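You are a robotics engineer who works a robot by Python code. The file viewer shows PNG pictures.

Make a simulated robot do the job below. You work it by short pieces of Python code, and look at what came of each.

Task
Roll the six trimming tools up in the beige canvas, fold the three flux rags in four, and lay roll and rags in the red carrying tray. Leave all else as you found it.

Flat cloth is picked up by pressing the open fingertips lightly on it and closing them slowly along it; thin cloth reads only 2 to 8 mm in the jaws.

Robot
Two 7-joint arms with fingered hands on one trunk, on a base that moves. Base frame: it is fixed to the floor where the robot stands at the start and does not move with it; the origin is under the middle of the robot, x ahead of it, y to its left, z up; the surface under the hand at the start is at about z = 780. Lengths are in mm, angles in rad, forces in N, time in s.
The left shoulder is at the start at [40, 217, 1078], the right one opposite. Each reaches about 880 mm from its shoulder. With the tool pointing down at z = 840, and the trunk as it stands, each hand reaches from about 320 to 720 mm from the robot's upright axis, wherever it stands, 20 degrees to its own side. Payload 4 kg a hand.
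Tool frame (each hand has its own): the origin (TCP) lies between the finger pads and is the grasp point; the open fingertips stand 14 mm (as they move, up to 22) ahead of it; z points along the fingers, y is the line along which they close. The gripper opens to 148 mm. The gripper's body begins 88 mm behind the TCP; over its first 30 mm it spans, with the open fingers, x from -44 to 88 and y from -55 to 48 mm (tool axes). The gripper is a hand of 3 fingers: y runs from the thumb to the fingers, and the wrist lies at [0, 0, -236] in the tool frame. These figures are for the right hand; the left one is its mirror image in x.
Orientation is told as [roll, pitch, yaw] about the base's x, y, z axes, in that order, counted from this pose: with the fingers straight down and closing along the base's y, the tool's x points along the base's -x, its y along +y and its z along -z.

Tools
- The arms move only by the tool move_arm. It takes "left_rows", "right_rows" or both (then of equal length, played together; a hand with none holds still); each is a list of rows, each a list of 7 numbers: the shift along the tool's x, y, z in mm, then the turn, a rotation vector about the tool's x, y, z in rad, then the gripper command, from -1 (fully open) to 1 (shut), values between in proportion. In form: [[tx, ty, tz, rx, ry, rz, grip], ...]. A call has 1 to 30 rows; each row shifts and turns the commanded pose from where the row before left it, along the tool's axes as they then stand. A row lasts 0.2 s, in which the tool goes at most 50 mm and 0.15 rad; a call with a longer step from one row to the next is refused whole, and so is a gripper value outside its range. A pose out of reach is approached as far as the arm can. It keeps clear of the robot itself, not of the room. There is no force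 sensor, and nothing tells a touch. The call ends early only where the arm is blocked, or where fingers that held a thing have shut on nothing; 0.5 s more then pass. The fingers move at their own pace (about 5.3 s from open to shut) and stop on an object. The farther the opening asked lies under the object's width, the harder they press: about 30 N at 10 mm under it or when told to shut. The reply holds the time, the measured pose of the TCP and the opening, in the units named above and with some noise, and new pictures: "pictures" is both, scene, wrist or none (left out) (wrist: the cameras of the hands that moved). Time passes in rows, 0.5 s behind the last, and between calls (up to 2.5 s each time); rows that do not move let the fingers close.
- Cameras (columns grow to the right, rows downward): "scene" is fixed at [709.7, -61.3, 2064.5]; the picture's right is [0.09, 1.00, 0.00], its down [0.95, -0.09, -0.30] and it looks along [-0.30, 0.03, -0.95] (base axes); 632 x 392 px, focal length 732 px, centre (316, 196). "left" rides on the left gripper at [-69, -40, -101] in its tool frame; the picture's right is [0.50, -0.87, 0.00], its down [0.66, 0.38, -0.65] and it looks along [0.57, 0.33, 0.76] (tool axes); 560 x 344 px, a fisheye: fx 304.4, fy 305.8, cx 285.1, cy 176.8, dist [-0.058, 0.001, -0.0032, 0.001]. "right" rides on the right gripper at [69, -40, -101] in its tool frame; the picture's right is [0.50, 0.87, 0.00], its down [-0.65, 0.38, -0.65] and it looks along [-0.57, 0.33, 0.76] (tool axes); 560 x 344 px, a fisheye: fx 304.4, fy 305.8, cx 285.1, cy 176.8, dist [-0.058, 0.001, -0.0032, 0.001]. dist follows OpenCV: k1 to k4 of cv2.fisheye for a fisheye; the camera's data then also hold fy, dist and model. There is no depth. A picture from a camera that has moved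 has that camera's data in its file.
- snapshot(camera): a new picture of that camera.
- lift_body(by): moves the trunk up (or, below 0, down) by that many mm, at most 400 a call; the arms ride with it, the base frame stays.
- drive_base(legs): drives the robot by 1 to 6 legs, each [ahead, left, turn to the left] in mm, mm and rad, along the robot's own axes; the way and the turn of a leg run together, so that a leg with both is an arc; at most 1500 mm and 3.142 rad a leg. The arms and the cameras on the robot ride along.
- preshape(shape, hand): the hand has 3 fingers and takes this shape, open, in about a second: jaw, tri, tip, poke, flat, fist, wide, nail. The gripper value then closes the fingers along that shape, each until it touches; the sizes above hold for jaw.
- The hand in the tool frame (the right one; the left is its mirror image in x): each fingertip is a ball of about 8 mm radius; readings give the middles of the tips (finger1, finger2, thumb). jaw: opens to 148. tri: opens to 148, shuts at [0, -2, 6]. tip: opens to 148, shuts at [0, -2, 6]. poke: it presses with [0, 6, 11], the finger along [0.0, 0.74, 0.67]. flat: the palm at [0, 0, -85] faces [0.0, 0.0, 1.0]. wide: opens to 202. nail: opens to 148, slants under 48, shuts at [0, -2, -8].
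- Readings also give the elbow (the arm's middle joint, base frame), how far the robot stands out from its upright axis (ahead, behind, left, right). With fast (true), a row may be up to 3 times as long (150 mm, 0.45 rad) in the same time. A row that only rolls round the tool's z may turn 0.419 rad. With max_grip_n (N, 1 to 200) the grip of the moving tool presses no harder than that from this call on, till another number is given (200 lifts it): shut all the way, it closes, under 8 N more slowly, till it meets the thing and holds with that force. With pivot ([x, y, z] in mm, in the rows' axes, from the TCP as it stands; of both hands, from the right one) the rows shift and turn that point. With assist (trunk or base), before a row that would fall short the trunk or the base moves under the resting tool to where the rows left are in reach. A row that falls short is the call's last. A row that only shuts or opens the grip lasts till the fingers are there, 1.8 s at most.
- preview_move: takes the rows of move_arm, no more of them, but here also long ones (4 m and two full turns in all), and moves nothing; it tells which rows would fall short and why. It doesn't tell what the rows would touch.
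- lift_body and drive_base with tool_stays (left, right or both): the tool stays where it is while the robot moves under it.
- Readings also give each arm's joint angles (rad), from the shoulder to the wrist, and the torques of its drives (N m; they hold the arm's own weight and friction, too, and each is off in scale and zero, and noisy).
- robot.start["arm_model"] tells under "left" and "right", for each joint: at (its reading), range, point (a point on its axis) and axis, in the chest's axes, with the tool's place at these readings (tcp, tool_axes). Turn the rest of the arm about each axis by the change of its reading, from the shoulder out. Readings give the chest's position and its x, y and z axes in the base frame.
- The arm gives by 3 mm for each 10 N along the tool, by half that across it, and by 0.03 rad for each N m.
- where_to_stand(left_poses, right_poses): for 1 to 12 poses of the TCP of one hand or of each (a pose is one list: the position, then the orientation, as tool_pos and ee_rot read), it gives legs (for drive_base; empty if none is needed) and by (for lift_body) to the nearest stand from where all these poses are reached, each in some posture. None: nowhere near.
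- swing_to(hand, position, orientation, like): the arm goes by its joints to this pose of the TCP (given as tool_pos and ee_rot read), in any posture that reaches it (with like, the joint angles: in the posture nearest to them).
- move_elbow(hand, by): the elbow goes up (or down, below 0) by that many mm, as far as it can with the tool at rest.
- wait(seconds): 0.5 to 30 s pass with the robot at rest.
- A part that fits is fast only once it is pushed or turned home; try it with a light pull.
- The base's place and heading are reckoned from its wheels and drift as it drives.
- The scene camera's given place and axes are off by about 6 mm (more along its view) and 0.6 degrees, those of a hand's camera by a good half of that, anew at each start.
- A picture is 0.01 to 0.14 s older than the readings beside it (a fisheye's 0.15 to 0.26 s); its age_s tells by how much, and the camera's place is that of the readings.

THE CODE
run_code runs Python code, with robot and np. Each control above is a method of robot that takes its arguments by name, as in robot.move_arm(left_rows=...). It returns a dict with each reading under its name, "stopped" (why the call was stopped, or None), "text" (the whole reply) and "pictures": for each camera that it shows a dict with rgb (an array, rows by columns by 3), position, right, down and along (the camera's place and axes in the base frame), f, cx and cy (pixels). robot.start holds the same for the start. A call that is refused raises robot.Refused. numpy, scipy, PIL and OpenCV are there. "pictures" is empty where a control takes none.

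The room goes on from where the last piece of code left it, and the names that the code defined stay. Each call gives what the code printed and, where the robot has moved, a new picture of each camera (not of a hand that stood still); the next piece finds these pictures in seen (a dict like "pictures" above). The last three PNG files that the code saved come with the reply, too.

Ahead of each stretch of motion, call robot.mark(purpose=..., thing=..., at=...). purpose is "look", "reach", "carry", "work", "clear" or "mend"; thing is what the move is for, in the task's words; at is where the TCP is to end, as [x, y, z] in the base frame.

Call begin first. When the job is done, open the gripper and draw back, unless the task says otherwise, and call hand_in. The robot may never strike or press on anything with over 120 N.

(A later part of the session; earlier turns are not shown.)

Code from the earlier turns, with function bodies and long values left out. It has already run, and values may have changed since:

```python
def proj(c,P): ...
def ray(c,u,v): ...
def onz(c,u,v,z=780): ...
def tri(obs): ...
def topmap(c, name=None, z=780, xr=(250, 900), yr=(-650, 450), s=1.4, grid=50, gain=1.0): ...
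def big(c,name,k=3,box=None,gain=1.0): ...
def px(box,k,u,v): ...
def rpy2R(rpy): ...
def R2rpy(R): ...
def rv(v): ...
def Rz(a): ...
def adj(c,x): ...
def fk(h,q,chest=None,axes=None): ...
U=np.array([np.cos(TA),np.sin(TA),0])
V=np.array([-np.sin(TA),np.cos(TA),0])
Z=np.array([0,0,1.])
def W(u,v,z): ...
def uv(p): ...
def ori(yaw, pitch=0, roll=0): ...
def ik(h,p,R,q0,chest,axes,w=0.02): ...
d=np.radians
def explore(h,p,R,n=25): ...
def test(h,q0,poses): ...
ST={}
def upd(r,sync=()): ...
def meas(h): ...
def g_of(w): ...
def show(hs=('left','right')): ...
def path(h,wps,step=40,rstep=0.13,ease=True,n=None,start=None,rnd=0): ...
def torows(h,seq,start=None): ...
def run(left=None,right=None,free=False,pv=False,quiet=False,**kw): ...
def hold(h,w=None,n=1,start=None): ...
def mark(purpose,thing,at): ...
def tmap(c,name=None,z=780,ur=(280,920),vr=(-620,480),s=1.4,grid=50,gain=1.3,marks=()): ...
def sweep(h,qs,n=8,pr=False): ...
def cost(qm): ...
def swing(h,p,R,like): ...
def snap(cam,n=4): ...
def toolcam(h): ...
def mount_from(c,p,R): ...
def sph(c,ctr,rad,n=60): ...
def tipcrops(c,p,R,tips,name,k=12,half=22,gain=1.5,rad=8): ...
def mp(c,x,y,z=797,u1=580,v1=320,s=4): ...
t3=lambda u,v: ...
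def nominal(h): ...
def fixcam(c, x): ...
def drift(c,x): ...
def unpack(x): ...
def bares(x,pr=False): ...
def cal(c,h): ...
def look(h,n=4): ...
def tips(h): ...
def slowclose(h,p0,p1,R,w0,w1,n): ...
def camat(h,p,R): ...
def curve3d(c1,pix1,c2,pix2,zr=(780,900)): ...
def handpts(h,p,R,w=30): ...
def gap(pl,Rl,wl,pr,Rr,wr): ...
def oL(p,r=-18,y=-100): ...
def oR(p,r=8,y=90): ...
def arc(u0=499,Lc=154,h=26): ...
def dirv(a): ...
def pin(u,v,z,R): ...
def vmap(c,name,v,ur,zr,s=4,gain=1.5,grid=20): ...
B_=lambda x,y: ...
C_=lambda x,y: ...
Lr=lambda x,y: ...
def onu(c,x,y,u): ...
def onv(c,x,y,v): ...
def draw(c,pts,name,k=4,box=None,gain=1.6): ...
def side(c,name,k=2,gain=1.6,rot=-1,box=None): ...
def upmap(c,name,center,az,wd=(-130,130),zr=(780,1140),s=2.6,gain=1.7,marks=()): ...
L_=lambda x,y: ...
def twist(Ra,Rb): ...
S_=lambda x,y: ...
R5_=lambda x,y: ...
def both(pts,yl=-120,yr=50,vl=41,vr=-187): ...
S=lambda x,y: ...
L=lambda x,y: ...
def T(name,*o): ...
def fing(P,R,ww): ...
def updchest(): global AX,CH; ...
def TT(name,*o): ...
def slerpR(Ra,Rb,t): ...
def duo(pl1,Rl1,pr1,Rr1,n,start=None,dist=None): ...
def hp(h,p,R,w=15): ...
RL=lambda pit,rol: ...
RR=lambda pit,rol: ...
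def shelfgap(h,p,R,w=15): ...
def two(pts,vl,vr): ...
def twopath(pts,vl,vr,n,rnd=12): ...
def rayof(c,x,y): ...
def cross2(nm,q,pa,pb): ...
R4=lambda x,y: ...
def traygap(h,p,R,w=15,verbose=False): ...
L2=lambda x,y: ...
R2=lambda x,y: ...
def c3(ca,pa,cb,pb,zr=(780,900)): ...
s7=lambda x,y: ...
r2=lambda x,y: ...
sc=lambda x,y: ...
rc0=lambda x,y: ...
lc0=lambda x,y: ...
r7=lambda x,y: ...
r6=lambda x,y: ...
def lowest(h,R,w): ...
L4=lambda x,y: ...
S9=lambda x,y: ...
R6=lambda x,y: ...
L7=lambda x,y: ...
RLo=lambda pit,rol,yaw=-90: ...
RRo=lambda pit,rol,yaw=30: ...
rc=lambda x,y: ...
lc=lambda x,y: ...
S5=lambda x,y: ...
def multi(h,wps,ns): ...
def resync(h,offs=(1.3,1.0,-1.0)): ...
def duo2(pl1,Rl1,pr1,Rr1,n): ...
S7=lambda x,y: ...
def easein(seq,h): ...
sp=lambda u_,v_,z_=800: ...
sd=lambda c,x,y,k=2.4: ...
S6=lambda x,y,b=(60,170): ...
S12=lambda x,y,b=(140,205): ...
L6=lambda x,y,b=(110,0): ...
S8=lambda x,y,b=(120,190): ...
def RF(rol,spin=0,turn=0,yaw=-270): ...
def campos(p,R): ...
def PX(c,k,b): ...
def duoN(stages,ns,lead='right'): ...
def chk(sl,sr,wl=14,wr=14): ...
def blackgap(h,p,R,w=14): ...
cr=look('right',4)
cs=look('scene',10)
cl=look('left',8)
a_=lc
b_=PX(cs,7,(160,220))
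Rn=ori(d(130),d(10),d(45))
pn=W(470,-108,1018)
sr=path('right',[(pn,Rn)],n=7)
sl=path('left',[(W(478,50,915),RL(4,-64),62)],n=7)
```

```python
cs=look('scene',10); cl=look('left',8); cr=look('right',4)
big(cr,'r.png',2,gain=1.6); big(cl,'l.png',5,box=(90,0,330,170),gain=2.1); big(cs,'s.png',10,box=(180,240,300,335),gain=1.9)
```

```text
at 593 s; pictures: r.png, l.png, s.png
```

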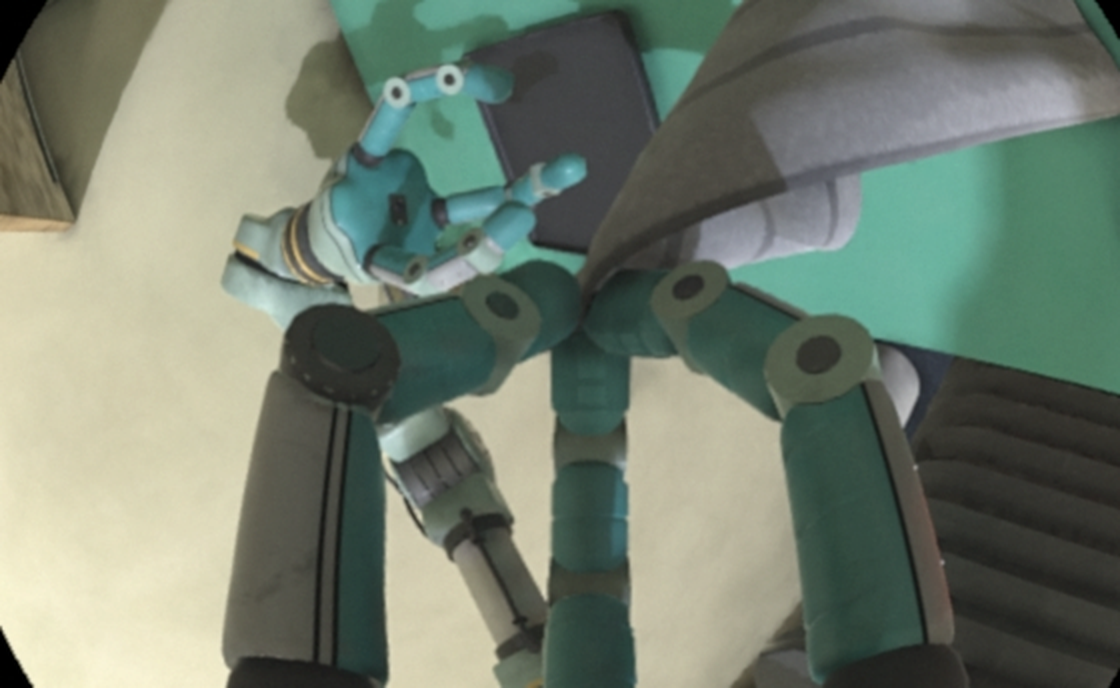

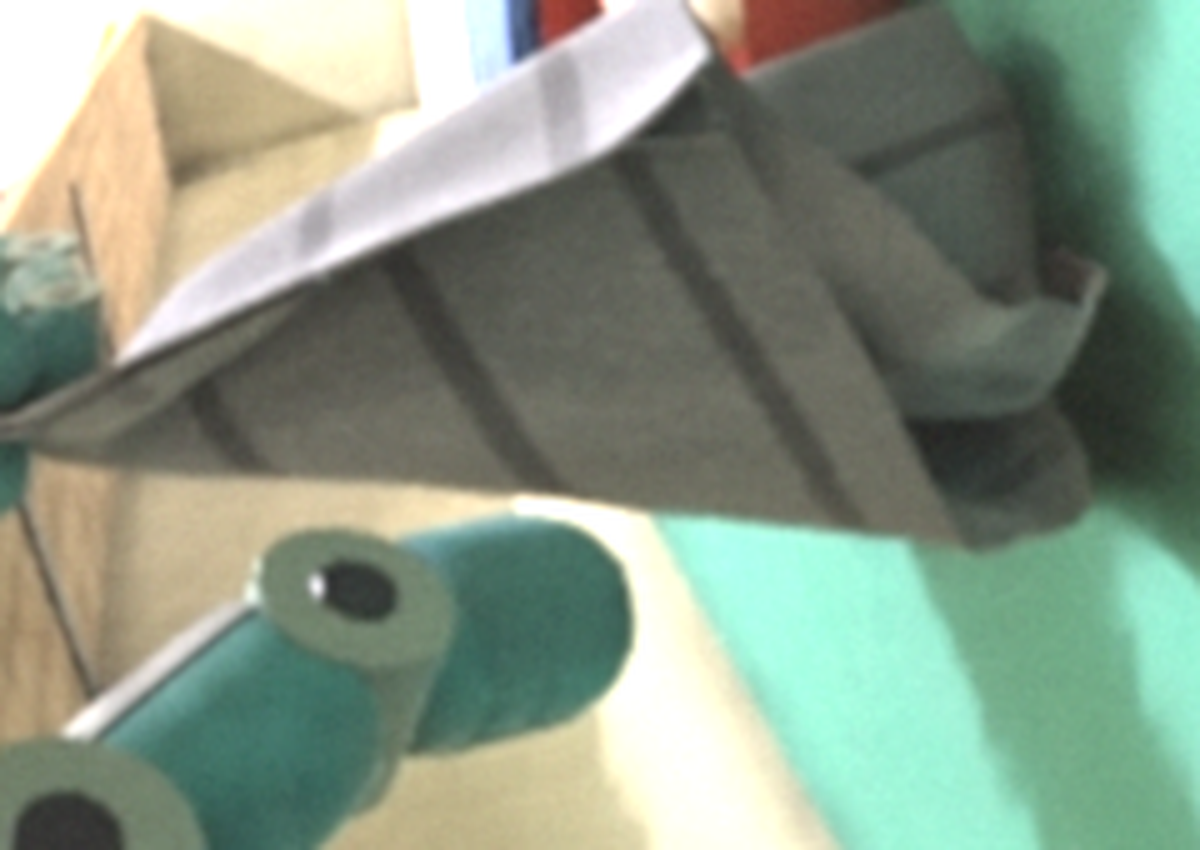

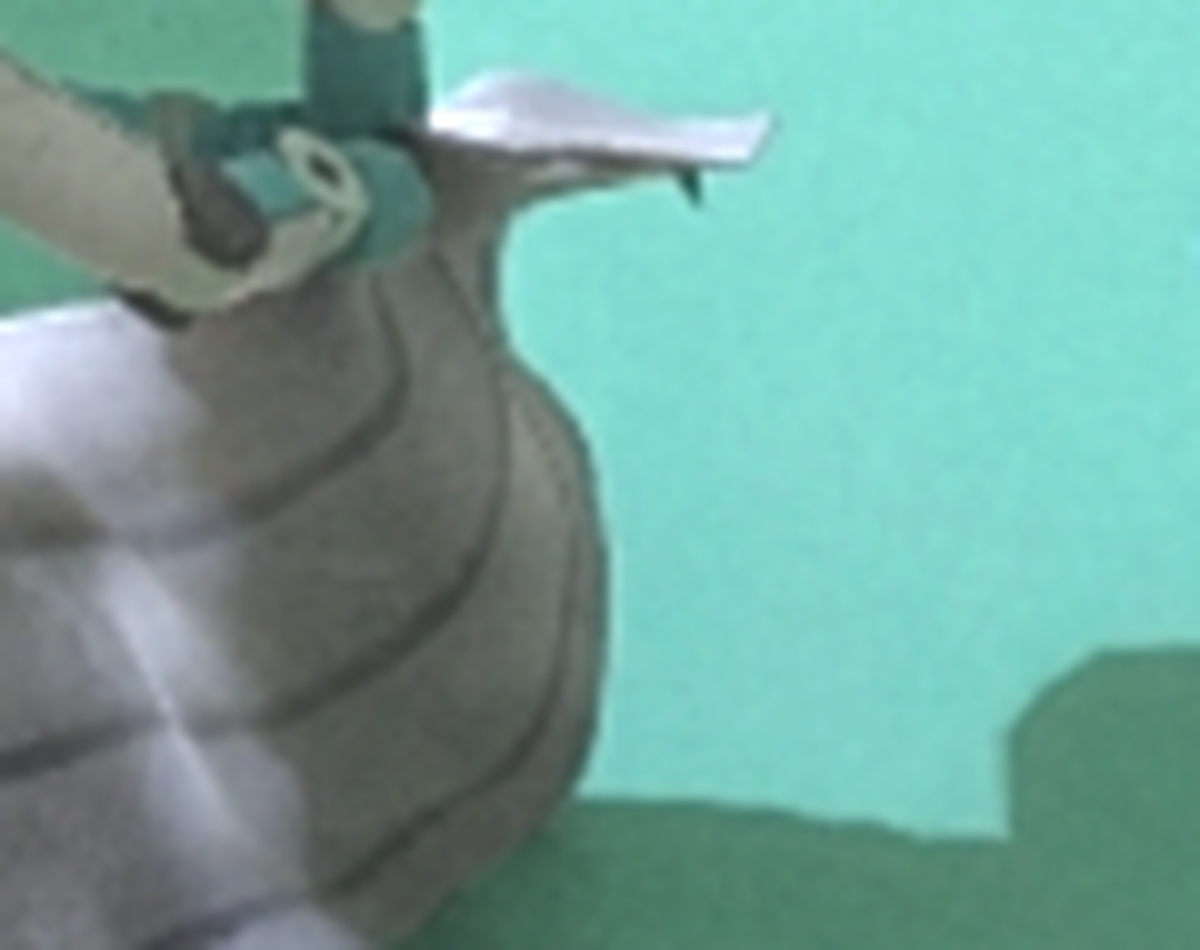

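```python
a_=PX(cl,5,(90,0)); b_=PX(cs,10,(180,240))
print('cam',uv(cl['position']).round(0))
N_=TT('near corner',a_(712,55),b_(778,118))
TT('near hem stripe',a_(580,168),b_(690,166))
TT('near hem stripe b',a_(580,168),b_(745,165))
TT('near hem stripe2',a_(325,275),b_(590,155))
Fc=TT('far corner',a_(728,135),b_(698,208))
TT('far hem stripe',a_(615,155),b_(675,175))
TT('far long edge',a_(960,545),b_(603,600))
TT('far long edge2',a_(850,330),b_(520,370))
TT('near long edge',a_(680,0),b_(660,120))
pr_=meas('right')[0]+meas('right')[1][:,2]*6; print(uv(pr_).round(0),np.linalg.norm(N_-pr_),np.linalg.norm(Fc-pr_))
```

```text
cam [392. 138. 951.]
near corner [434.2 -48.7 899.7] [0.4 0.4]
near hem stripe [448.5 -60.  916.4] [1.8 1.8]
near hem stripe b [447.  -51.5 917.6] [0.8 0.8]
near hem stripe2 [457.3 -71.7 953. ] [2.9 2.9]
far corner [449.2 -60.6 894.9] [0.5 0.5]
far hem stripe [448.7 -62.9 910.8] [1.6 1.6]
far long edge [517.7 -65.7 862.7] [11.4 11.4]
far long edge2 [483.2 -83.9 873.6] [10.9 10.9]
near long edge [432.6 -68.9 897.4] [2.6 2.6]
[ 473. -102. 1012.] 130.30935353927646 126.55464153827197
at 593 s; pictures: none, as the robot has not moved
```

```python
Rq=Rz(d(8))@RL(0,-68); Pb=W(446,-74,909); offl=1.8*U+1.8*V-1.2*Z
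pq=Pb-6*Rq[:,2]-offl; pre=pq-48*Rq[:,2]; fing(pq+offl,Rq,60)
test('left',ST['left_joint angles'],[('pre',pre,Rq),('pq',pq,Rq)])
s=path('left',[(pre,Rq,60)],n=5)
r=robot.preview_move(left_rows=torows('left',s+path('left',[(pq,Rq)],n=3,start=s[-1]))); print(r['text'][:60])
mark('reach','grey flux rag',pq)
run(left=s)
cs=look('scene',6); cl=look('left',4)
P=pq+offl; pts=[('TCP',P+6*Rq[:,2])]+[(n_,P+Rq@(np.array(t)*38+[0,0,6])) for n_,t in [('f1',[0.866,0.5,0]),('f2',[-0.866,0.5,0]),('th',[0,-1,0])]]
draw(cl,pts+[('N',N_),('F',Fc)],'l.png',k=4,box=(150,0,430,230),gain=2.0); draw(cs,pts+[('N',N_),('F',Fc)],'s.png',k=9,box=(190,220,320,320),gain=1.8)
```

```text
f1 [484. -69. 909.]
   f2 [429. -89. 940.]
   th [425. -64. 878.]
pre                    [ 0.69  1.12 -0.61  1.96  2.52 -1.19 -0.11] err 0.0 0.0 elbow [171. 327. 957.] wrist [ 407.  190. 1019.]
pq                     [ 0.71  1.02 -0.67  1.99  2.36 -1.11 -0.04] err 0.0 0.0 elbow [194. 307. 935.] wrist [ 413.  146. 1001.]
every row is in reach
left fingertips at the last pose, as n
left uvz [439.1 -24.1 929.5] meas-cmd [ 1.9  2.1 -0.9] drot [-0.009 -0.002 -0.001] w 58.9 q [ 0.67  1.13 -0.59  1.96  2.54 -1.18 -0.14] elbow [167. 326. 959.]
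t 594.7 stopped None chest [   4. -211. 1077.]
at 595 s; pictures: scene, left, l.png, s.png
```

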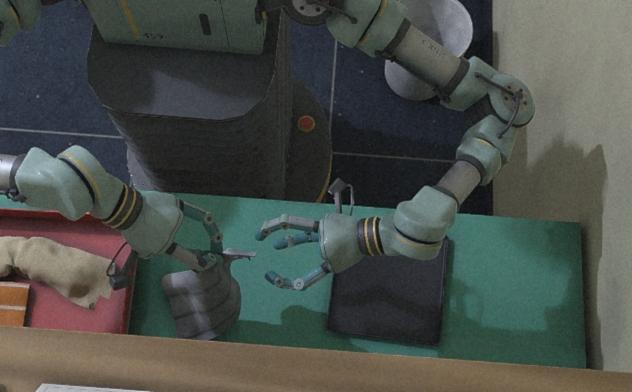

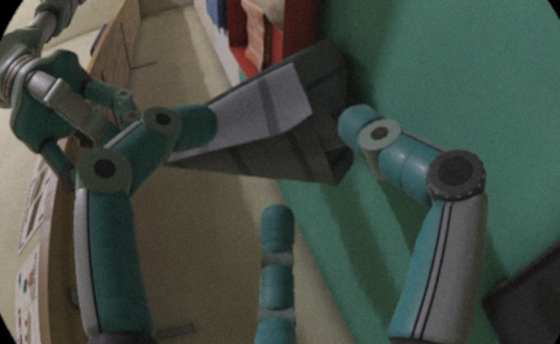

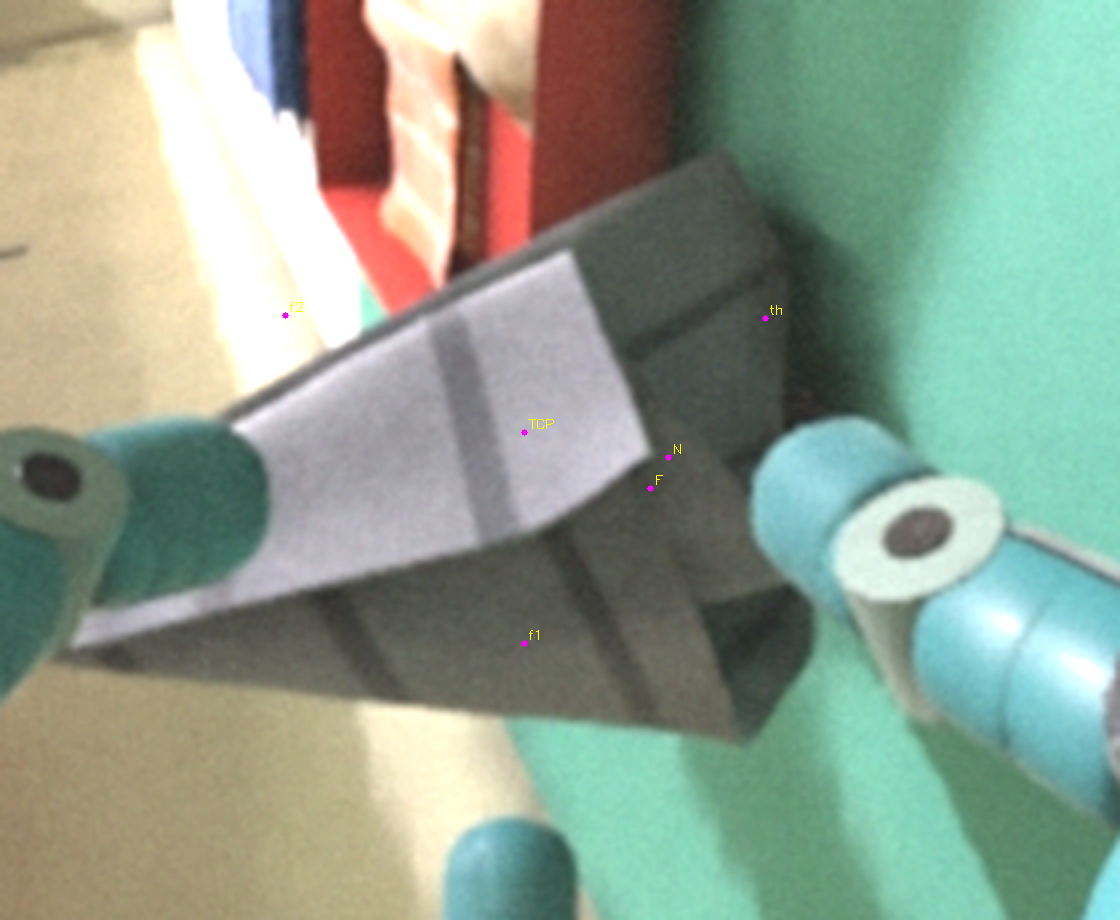

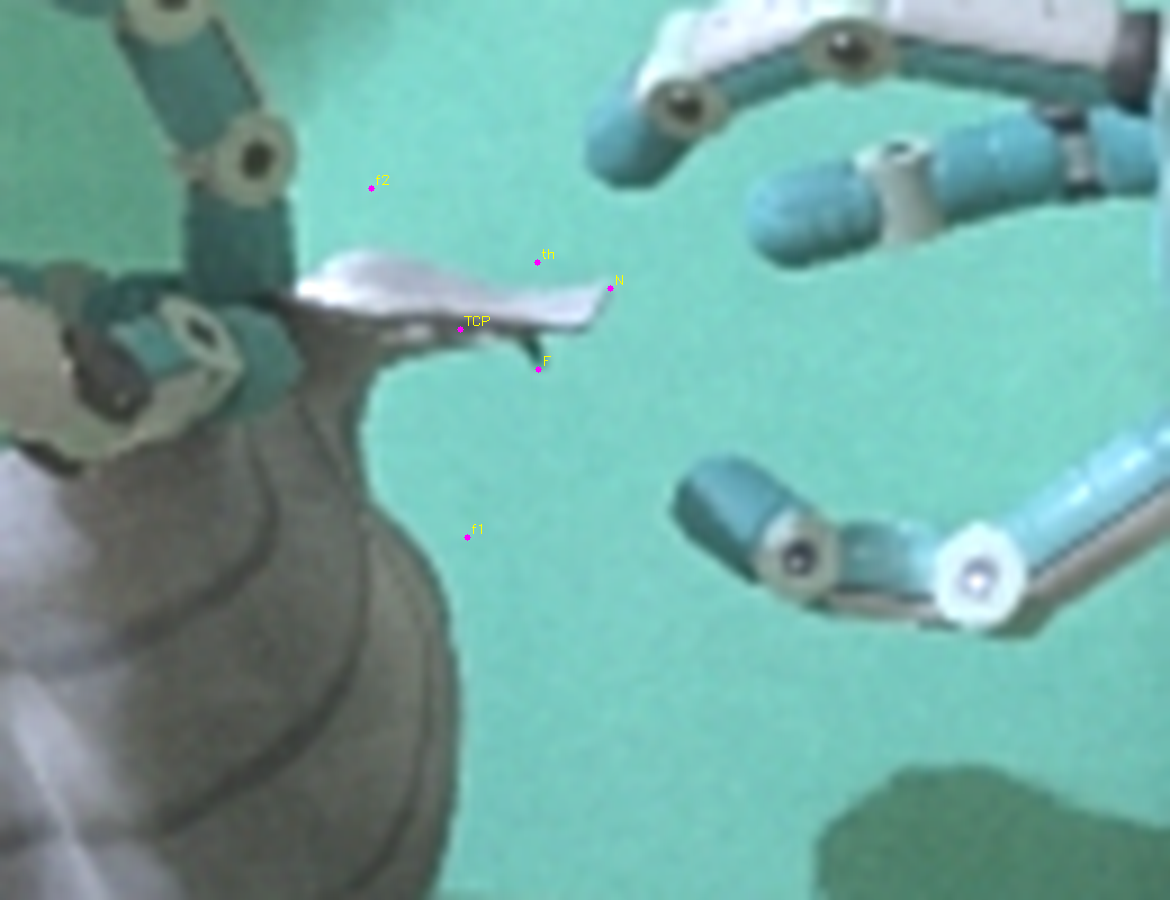

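```python
Pb=W(440,-74,910); pq=Pb-6*Rq[:,2]-offl
s=path('left',[(pq,Rq,60)],n=4)
s+=slowclose('left',pq,pq+3*U,Rq,60,10,7)+[(pq+3*U,Rq,1.0)]
mark('reach','grey flux rag',pq)
run(left=s,max_grip_n=20)
print(ST['left_fingertips'])
cs=look('scene',6); cl=look('left',4)
big(cl,'l.png',4,box=(150,20,430,260),gain=2.0); big(cs,'s.png',9,box=(190,220,320,320),gain=1.8)
```

```text
left uvz [441.8 -68.  912.5] meas-cmd [ 1.3  2.3 -0.9] drot [-0.009 -0.002 -0.001] w 15.7 q [ 0.69  1.04 -0.65  2.01  2.37 -1.09 -0.06] elbow [188. 308. 938.]
t 599.3 stopped None chest [   4. -212. 1077.]
[[-6.6, 2.5, 1.0], [8.8, 2.7, 2.0], [-0.1, -8.4, 1.9]]
at 599 s; pictures: scene, left, l.png, s.png
```

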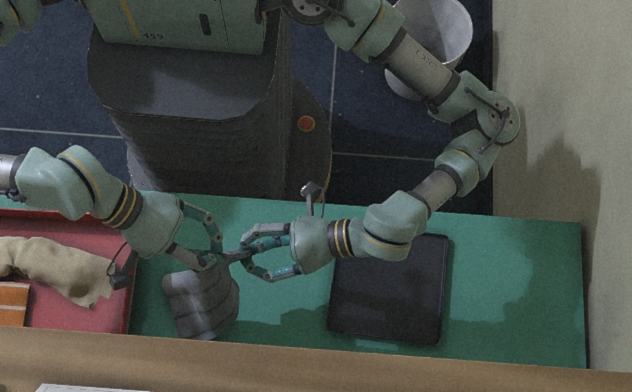

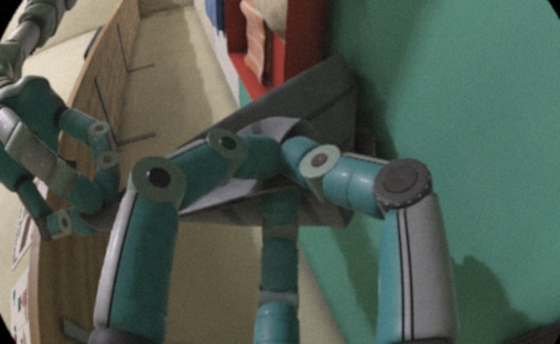

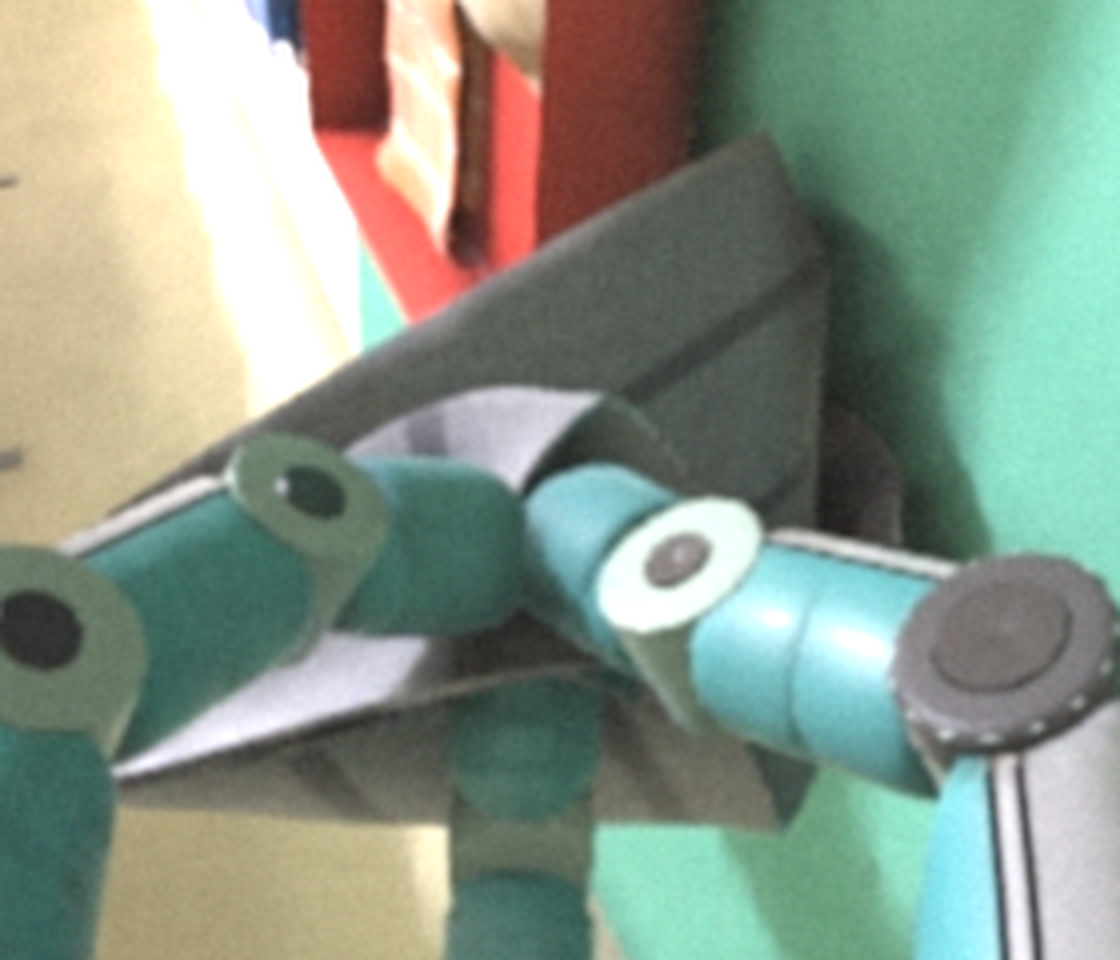

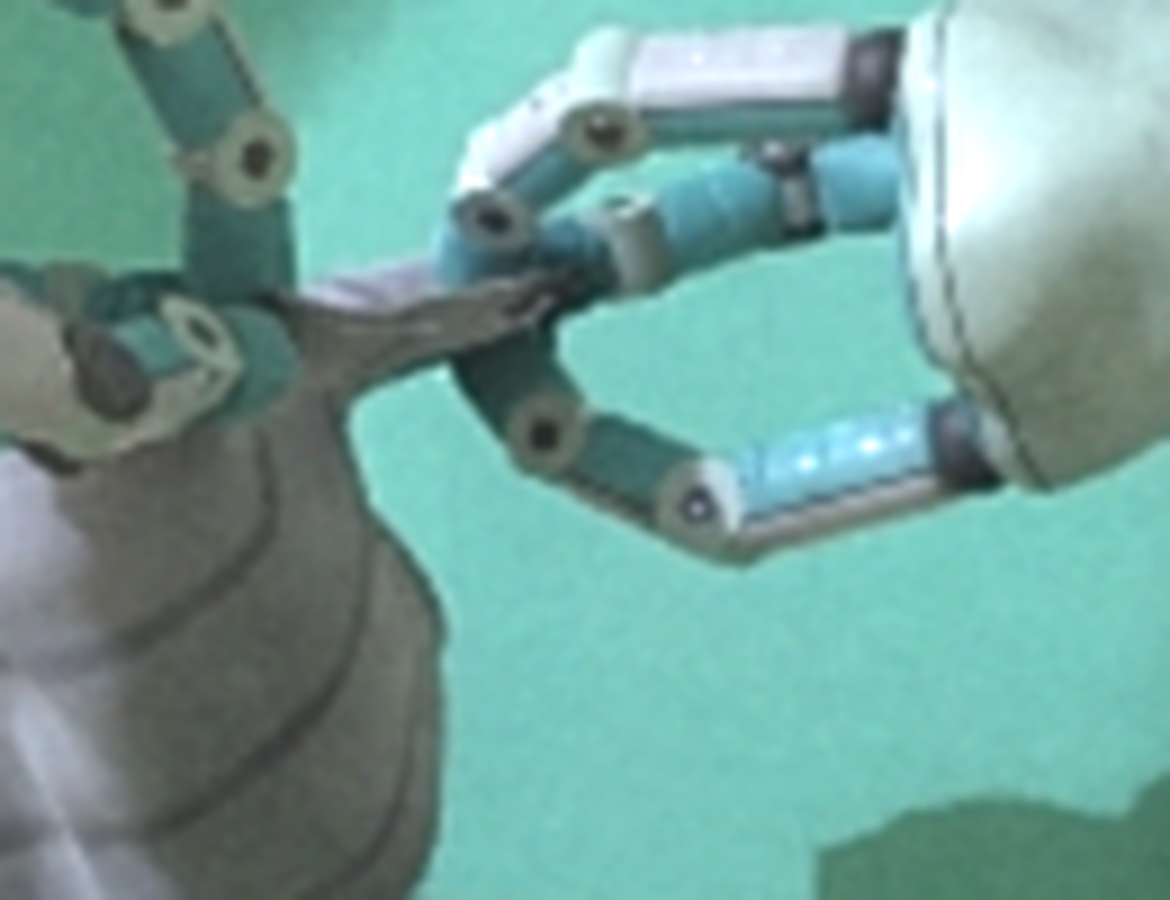

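```python
sl,sr=duoN([(W(462,-50,1010),RL(8,-42),W(475,-150,1066),ori(d(110),d(12),d(52))),(W(490,-114,1118),RL(16,-10),W(490,-230,1116),RR(16,58))],[5,6])
chk(sl,sr)
mark('carry','grey flux rag',W(490,-230,1116))
run(left=sl,right=sr)
print(ST['left_fingertips'],ST['right_fingertips'])
```

```text
dist [110, 109, 109, 108, 108, 108, 108, 109, 109, 109, 109, 110, 110]
gap 58.0 shelf 75 80 tray 204 199 low 888 998
left 13 max step 22.4 0.096
right 13 max step 15.9 0.079
every row is in reach

left uvz [ 490.8 -111.9 1117.6] meas-cmd [ 0.8  2.1 -0.4] drot [-0.003  0.003  0.   ] w 15.5 q [ 2.02  0.55 -1.33  1.72  2.55 -2.11  0.96] elbow [ 332.  167. 1227.]
right uvz [ 491.7 -229.  1114.4] meas-cmd [ 1.7  1.  -1.6] drot [ 0.002 -0.001  0.007] w 12.2 q [ 1.79  0.77 -1.32  1.96 -1.53  0.97  1.14] elbow [ 314. -662. 1146.]
t 602.5 stopped None chest [   4. -213. 1077.]
[[-6.6, 2.5, 1.0], [9.5, 3.3, 1.7], [0.4, -7.9, 2.0]] [[4.4, 5.9, 3.3], [-4.9, 4.4, 2.6], [-0.5, -10.2, 4.6]]
at 603 s; pictures: scene, right, left
```

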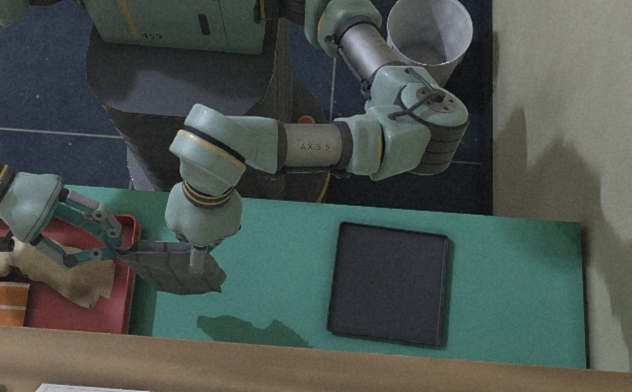

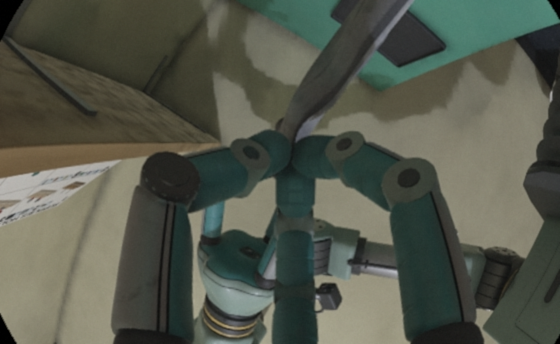

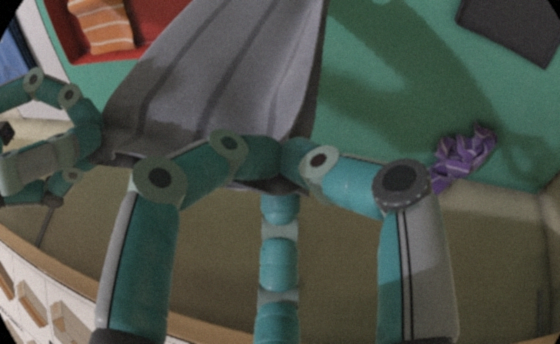

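```python
cs=look('scene',8); cl=look('left',4); cr=look('right',4)
big(cr,'r.png',2,gain=1.6); big(cl,'l.png',2,gain=1.5); big(cs,'s.png',7,box=(70,200,250,340),gain=1.7)
```

```text
at 604 s; pictures: r.png, l.png, s.png
```

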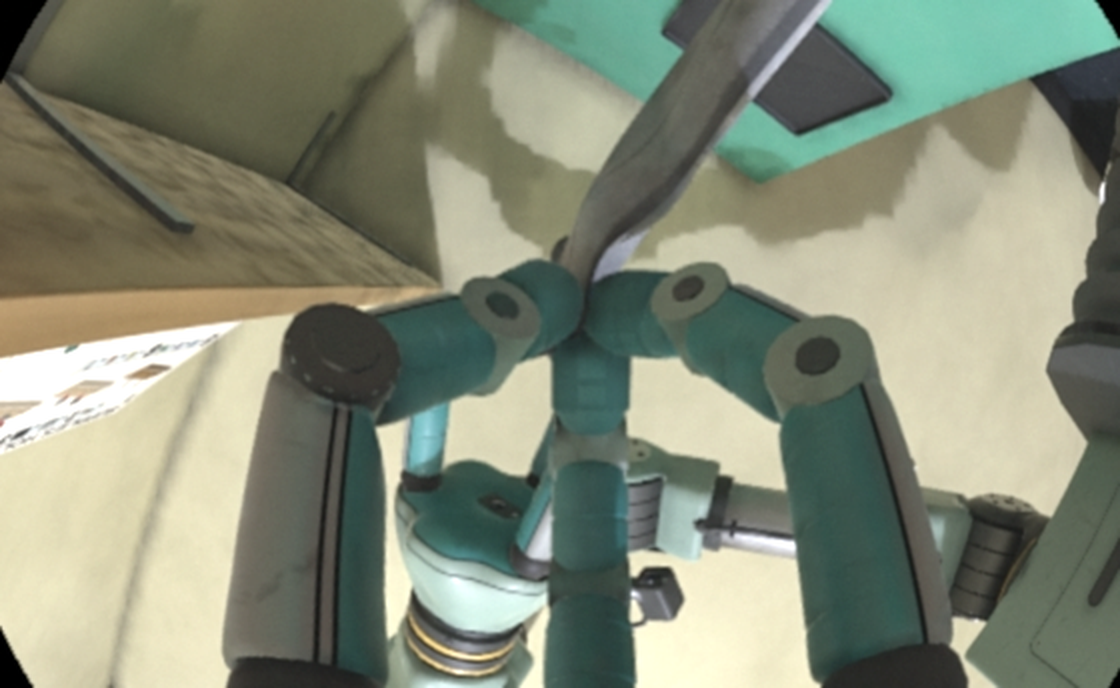

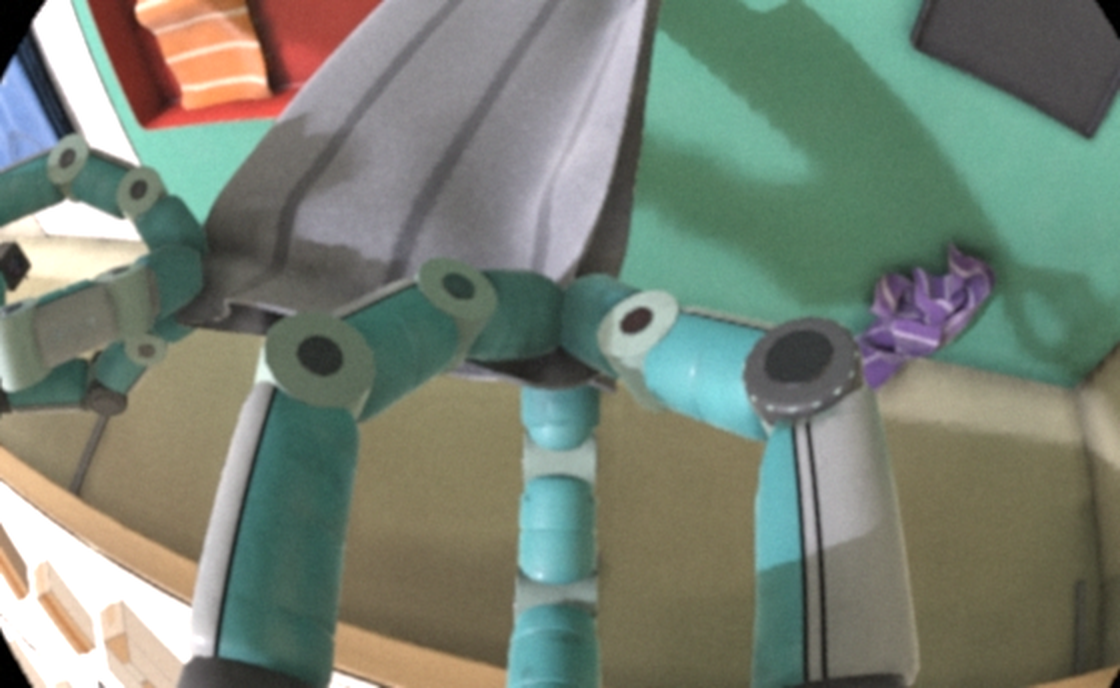

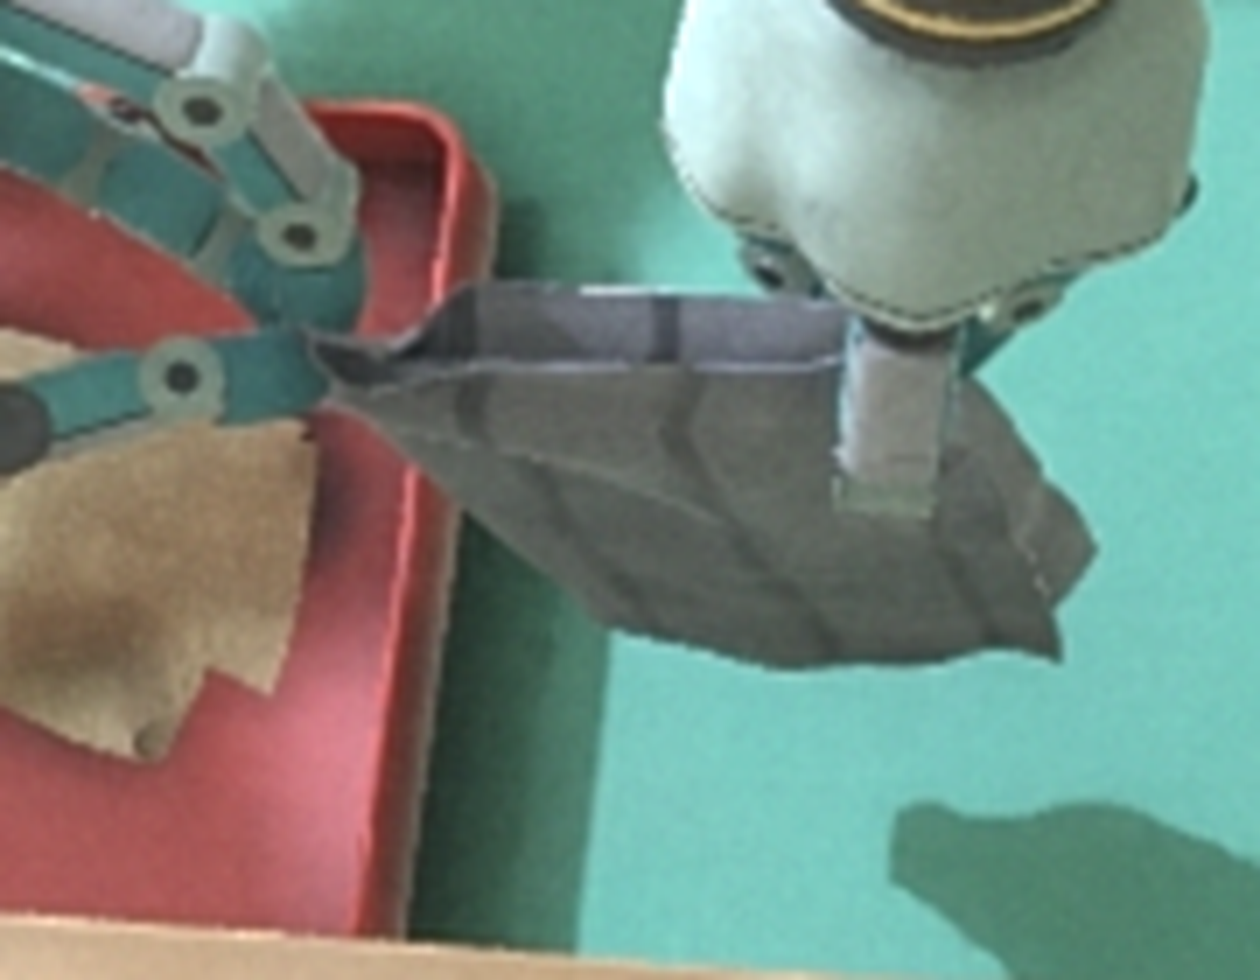

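```python
b_=PX(cs,7,(70,200))
for z_ in (860,): print([uv(onz(*b_(x,y),z_)).round(0) for x,y in[(600,620),(800,668),(1060,660),(1097,548)]])
print([uv(onz(*b_(x,y),1120)).round(0) for x,y in[(312,345),(470,290),(665,300),(470,372),(675,372)]])
tmap(cs,'a.png',z=790,ur=(360,600),vr=(-490,-230),s=3.5,grid=20,gain=1.5)
tmap(cl,'b.png',z=790,ur=(400,680),vr=(-640,-230),s=2.5,grid=20,gain=1.5)
```

```text
[array([ 500., -215.,  860.]), array([ 508., -166.,  860.]), array([ 501., -105.,  860.]), array([ 474., -100.,  860.])]
[array([ 497., -218., 1120.]), array([ 484., -190., 1120.]), array([ 483., -153., 1120.]), array([ 500., -188., 1120.]), array([ 497., -149., 1120.])]
at 604 s; pictures: a.png, b.png
```

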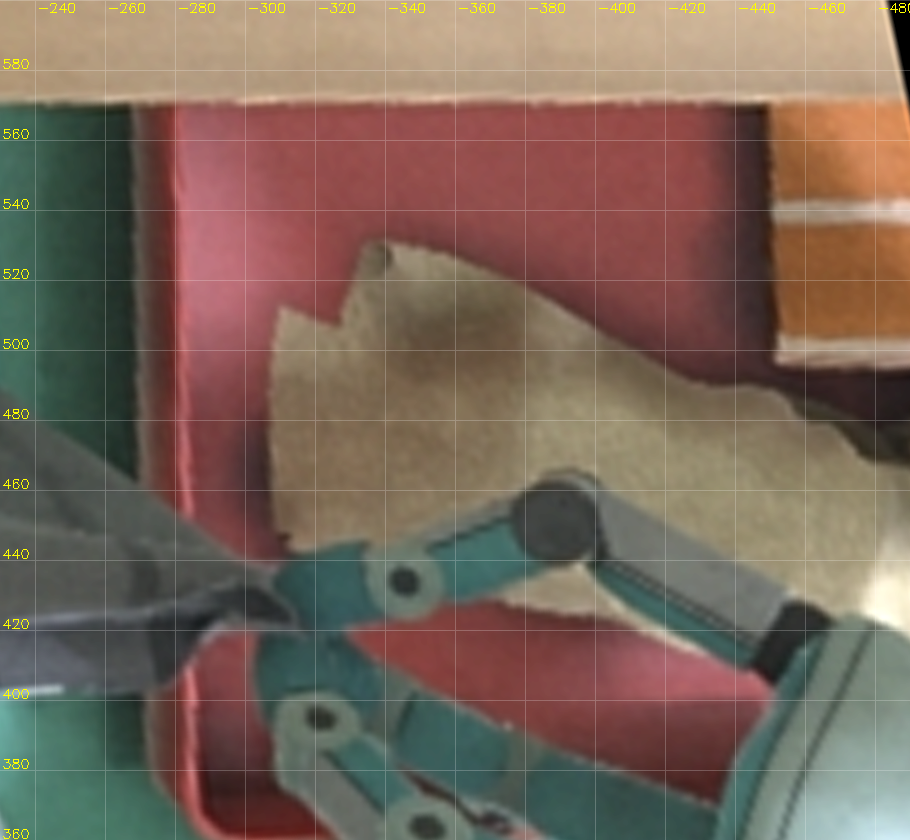

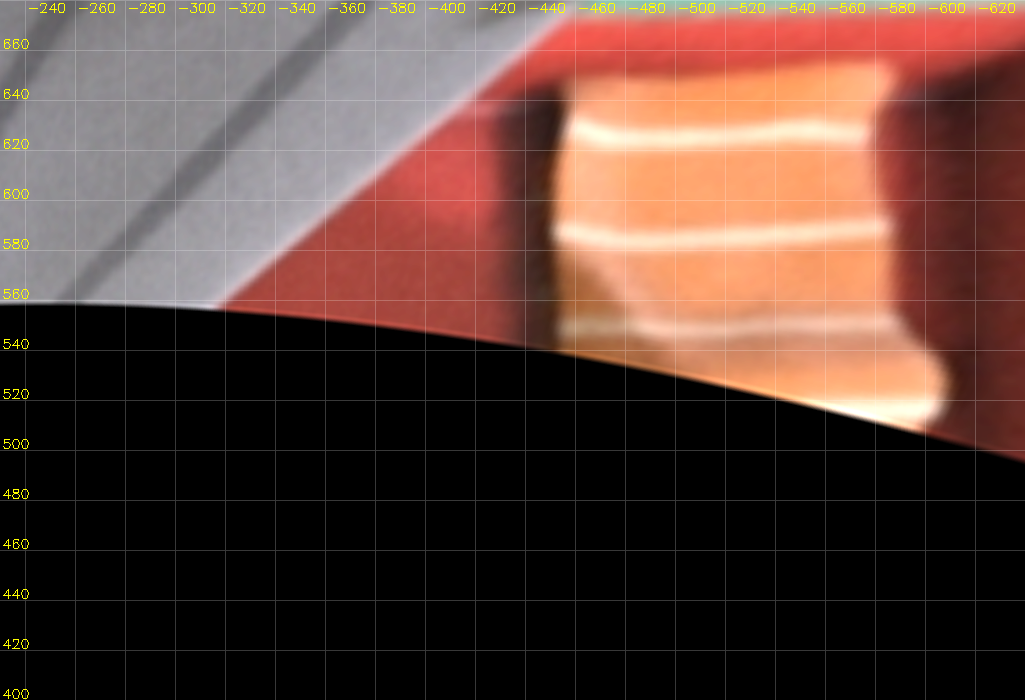

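```python
vl,vr=-316,-433
def two2(pts,dl=-3):
    return [(W(u_,vl,z_+dl),RL(p,rl)) for u_,z_,p,rl,rr in pts],[(W(u_,vr,z_),RR(p,rr)) for u_,z_,p,rl,rr in pts]
wl,wr=two2([(535,1118,28,-8,56),(585,1095,40,-8,55),(606,1062,43,-8,55)])
wl=[(W(505,-225,1118),RL(20,-9))]+wl; wr=[(W(505,-342,1119),RR(20,57))]+wr
ns=[4,4,3,3]
sl=easein(multi('left',wl,ns),'left'); sr=easein(multi('right',wr,ns),'right')
chk(sl,sr)
print([shelfgap('left',a[0],a[1]) for a in sl])
test('left',ST['left_joint angles'],[(str(i),*w) for i,w in enumerate(wl)]); test('right',ST['right_joint angles'],[(str(i),*w) for i,w in enumerate(wr)])
```

```text
dist [110, 110, 111, 111, 111, 112, 112, 112, 112, 112, 112, 113, 113, 113, 113]
gap 46.4 shelf 18 36 tray 212 210 low 1039 1025
left 15 max step 28.0 0.07
right 15 max step 28.3 0.07
every row is in reach

[73, 72, 69, 66, 62, 58, 52, 46, 39, 29, 20, 17, 21, 27, 33]
0                      [ 2.02  0.24 -1.36  1.55  2.39 -2.05  1.04] err 0.0 0.0 elbow [ 362.   64. 1241.] wrist [ 424. -190. 1337.]
1                      [ 2.01 -0.01 -1.38  1.35  2.16 -2.    1.03] err 0.0 0.0 elbow [ 367.  -27. 1237.] wrist [ 424. -287. 1321.]
2                      [ 1.91 -0.   -1.41  1.41  1.82 -1.9   1.02] err 0.0 0.0 elbow [ 381.  -24. 1205.] wrist [ 434. -291. 1271.]
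3                      [ 1.84  0.   -1.44  1.44  1.67 -1.84  1.02] err 0.0 0.0 elbow [ 390.  -23. 1178.] wrist [ 445. -292. 1230.]
0                      [ 1.75  1.   -1.28  1.89 -1.4   1.1   0.82] err 0.0 0.0 elbow [ 253. -719. 1128.] wrist [ 424. -528. 1240.]
1                      [ 1.73  1.14 -1.27  1.79 -1.39  1.14  0.62] err 0.0 0.0 elbow [ 213. -746. 1118.] wrist [ 424. -605. 1234.]
2                      [ 1.67  1.11 -1.31  1.85 -1.65  0.91  0.9 ] err 0.0 0.0 elbow [ 224. -741. 1106.] wrist [ 434. -581. 1199.]
3                      [ 1.59  1.1  -1.33  1.85 -1.75  0.79  0.98] err 0.0 0.0 elbow [ 230. -738. 1091.] wrist [ 445. -574. 1161.]
at 604 s; pictures: scene
```

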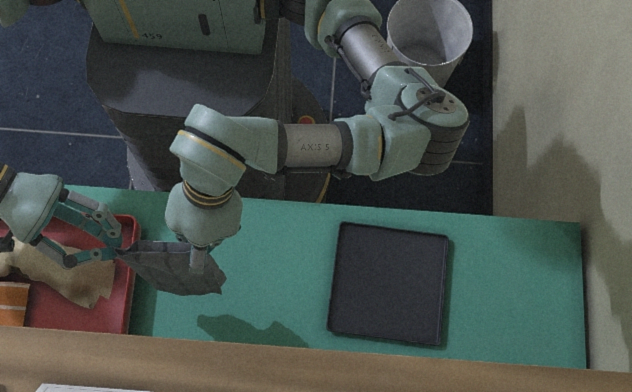

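```python
vl,vr=-316,-431
wl,wr=two2([(532,1116,29,-8,56),(574,1089,41,-8,55),(602,1062,44,-8,55)])
wl=[(W(505,-225,1118),RL(20,-9))]+wl; wr=[(W(505,-341,1119),RR(20,57))]+wr
ns=[4,4,3,4]
sl=easein(multi('left',wl,ns),'left'); sr=easein(multi('right',wr,ns),'right')
chk(sl,sr)
mark('carry','grey flux rag',wr[-1][0])
run(left=sl,right=sr)
print(ST['left_fingertips'],ST['right_fingertips'])
```

```text
dist [110, 110, 110, 110, 110, 110, 110, 110, 110, 110, 111, 111, 111, 111, 111, 111]
gap 44.1 shelf 29 45 tray 212 211 low 1039 1025
left 16 max step 28.0 0.07
right 16 max step 28.0 0.07
every row is in reach

left uvz [ 602.2 -316.3 1059.4] meas-cmd [ 0.2 -0.3  0.4] drot [-0.008  0.004 -0.005] w 15.5 q [ 1.82  0.02 -1.4   1.51  1.66 -1.9   1.08] elbow [ 393.  -18. 1173.]
right uvz [ 604.1 -430.3 1059.2] meas-cmd [ 2.1  0.7 -2.8] drot [ 0.007 -0.004  0.009] w 12.1 q [ 1.62  1.11 -1.37  1.9  -1.81  0.75  1.08] elbow [ 228. -743. 1093.]
t 607.3 stopped None chest [   4. -215. 1077.]
[[-7.5, 1.3, 1.2], [9.5, 3.3, 1.7], [0.4, -7.9, 2.0]] [[4.4, 5.9, 3.3], [-4.9, 4.4, 2.6], [-0.5, -10.2, 4.6]]
at 607 s; pictures: scene, right, left
```

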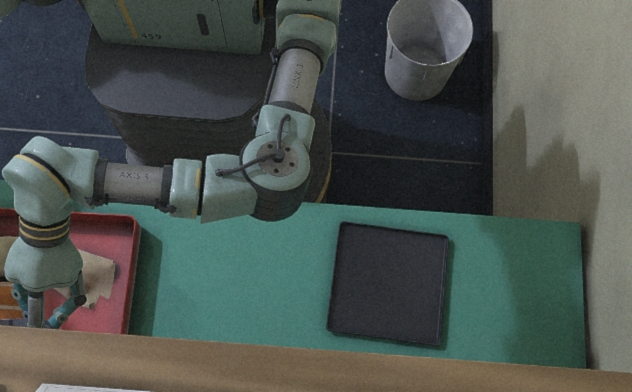

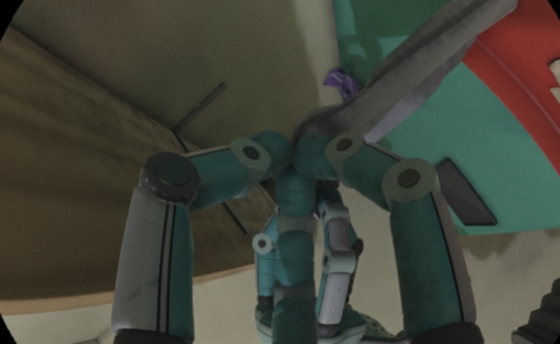

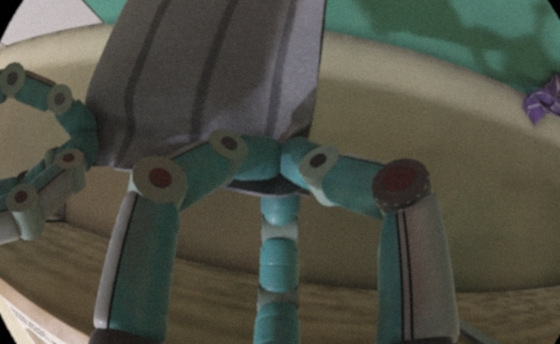

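```python
cs=look('scene',8); cl=look('left',4); cr=look('right',4)
big(cr,'r.png',2,gain=1.6); big(cl,'l.png',2,gain=1.5); big(cs,'s.png',7,box=(0,200,180,340),gain=1.7)
```

```text
at 608 s; pictures: r.png, l.png, s.png
```

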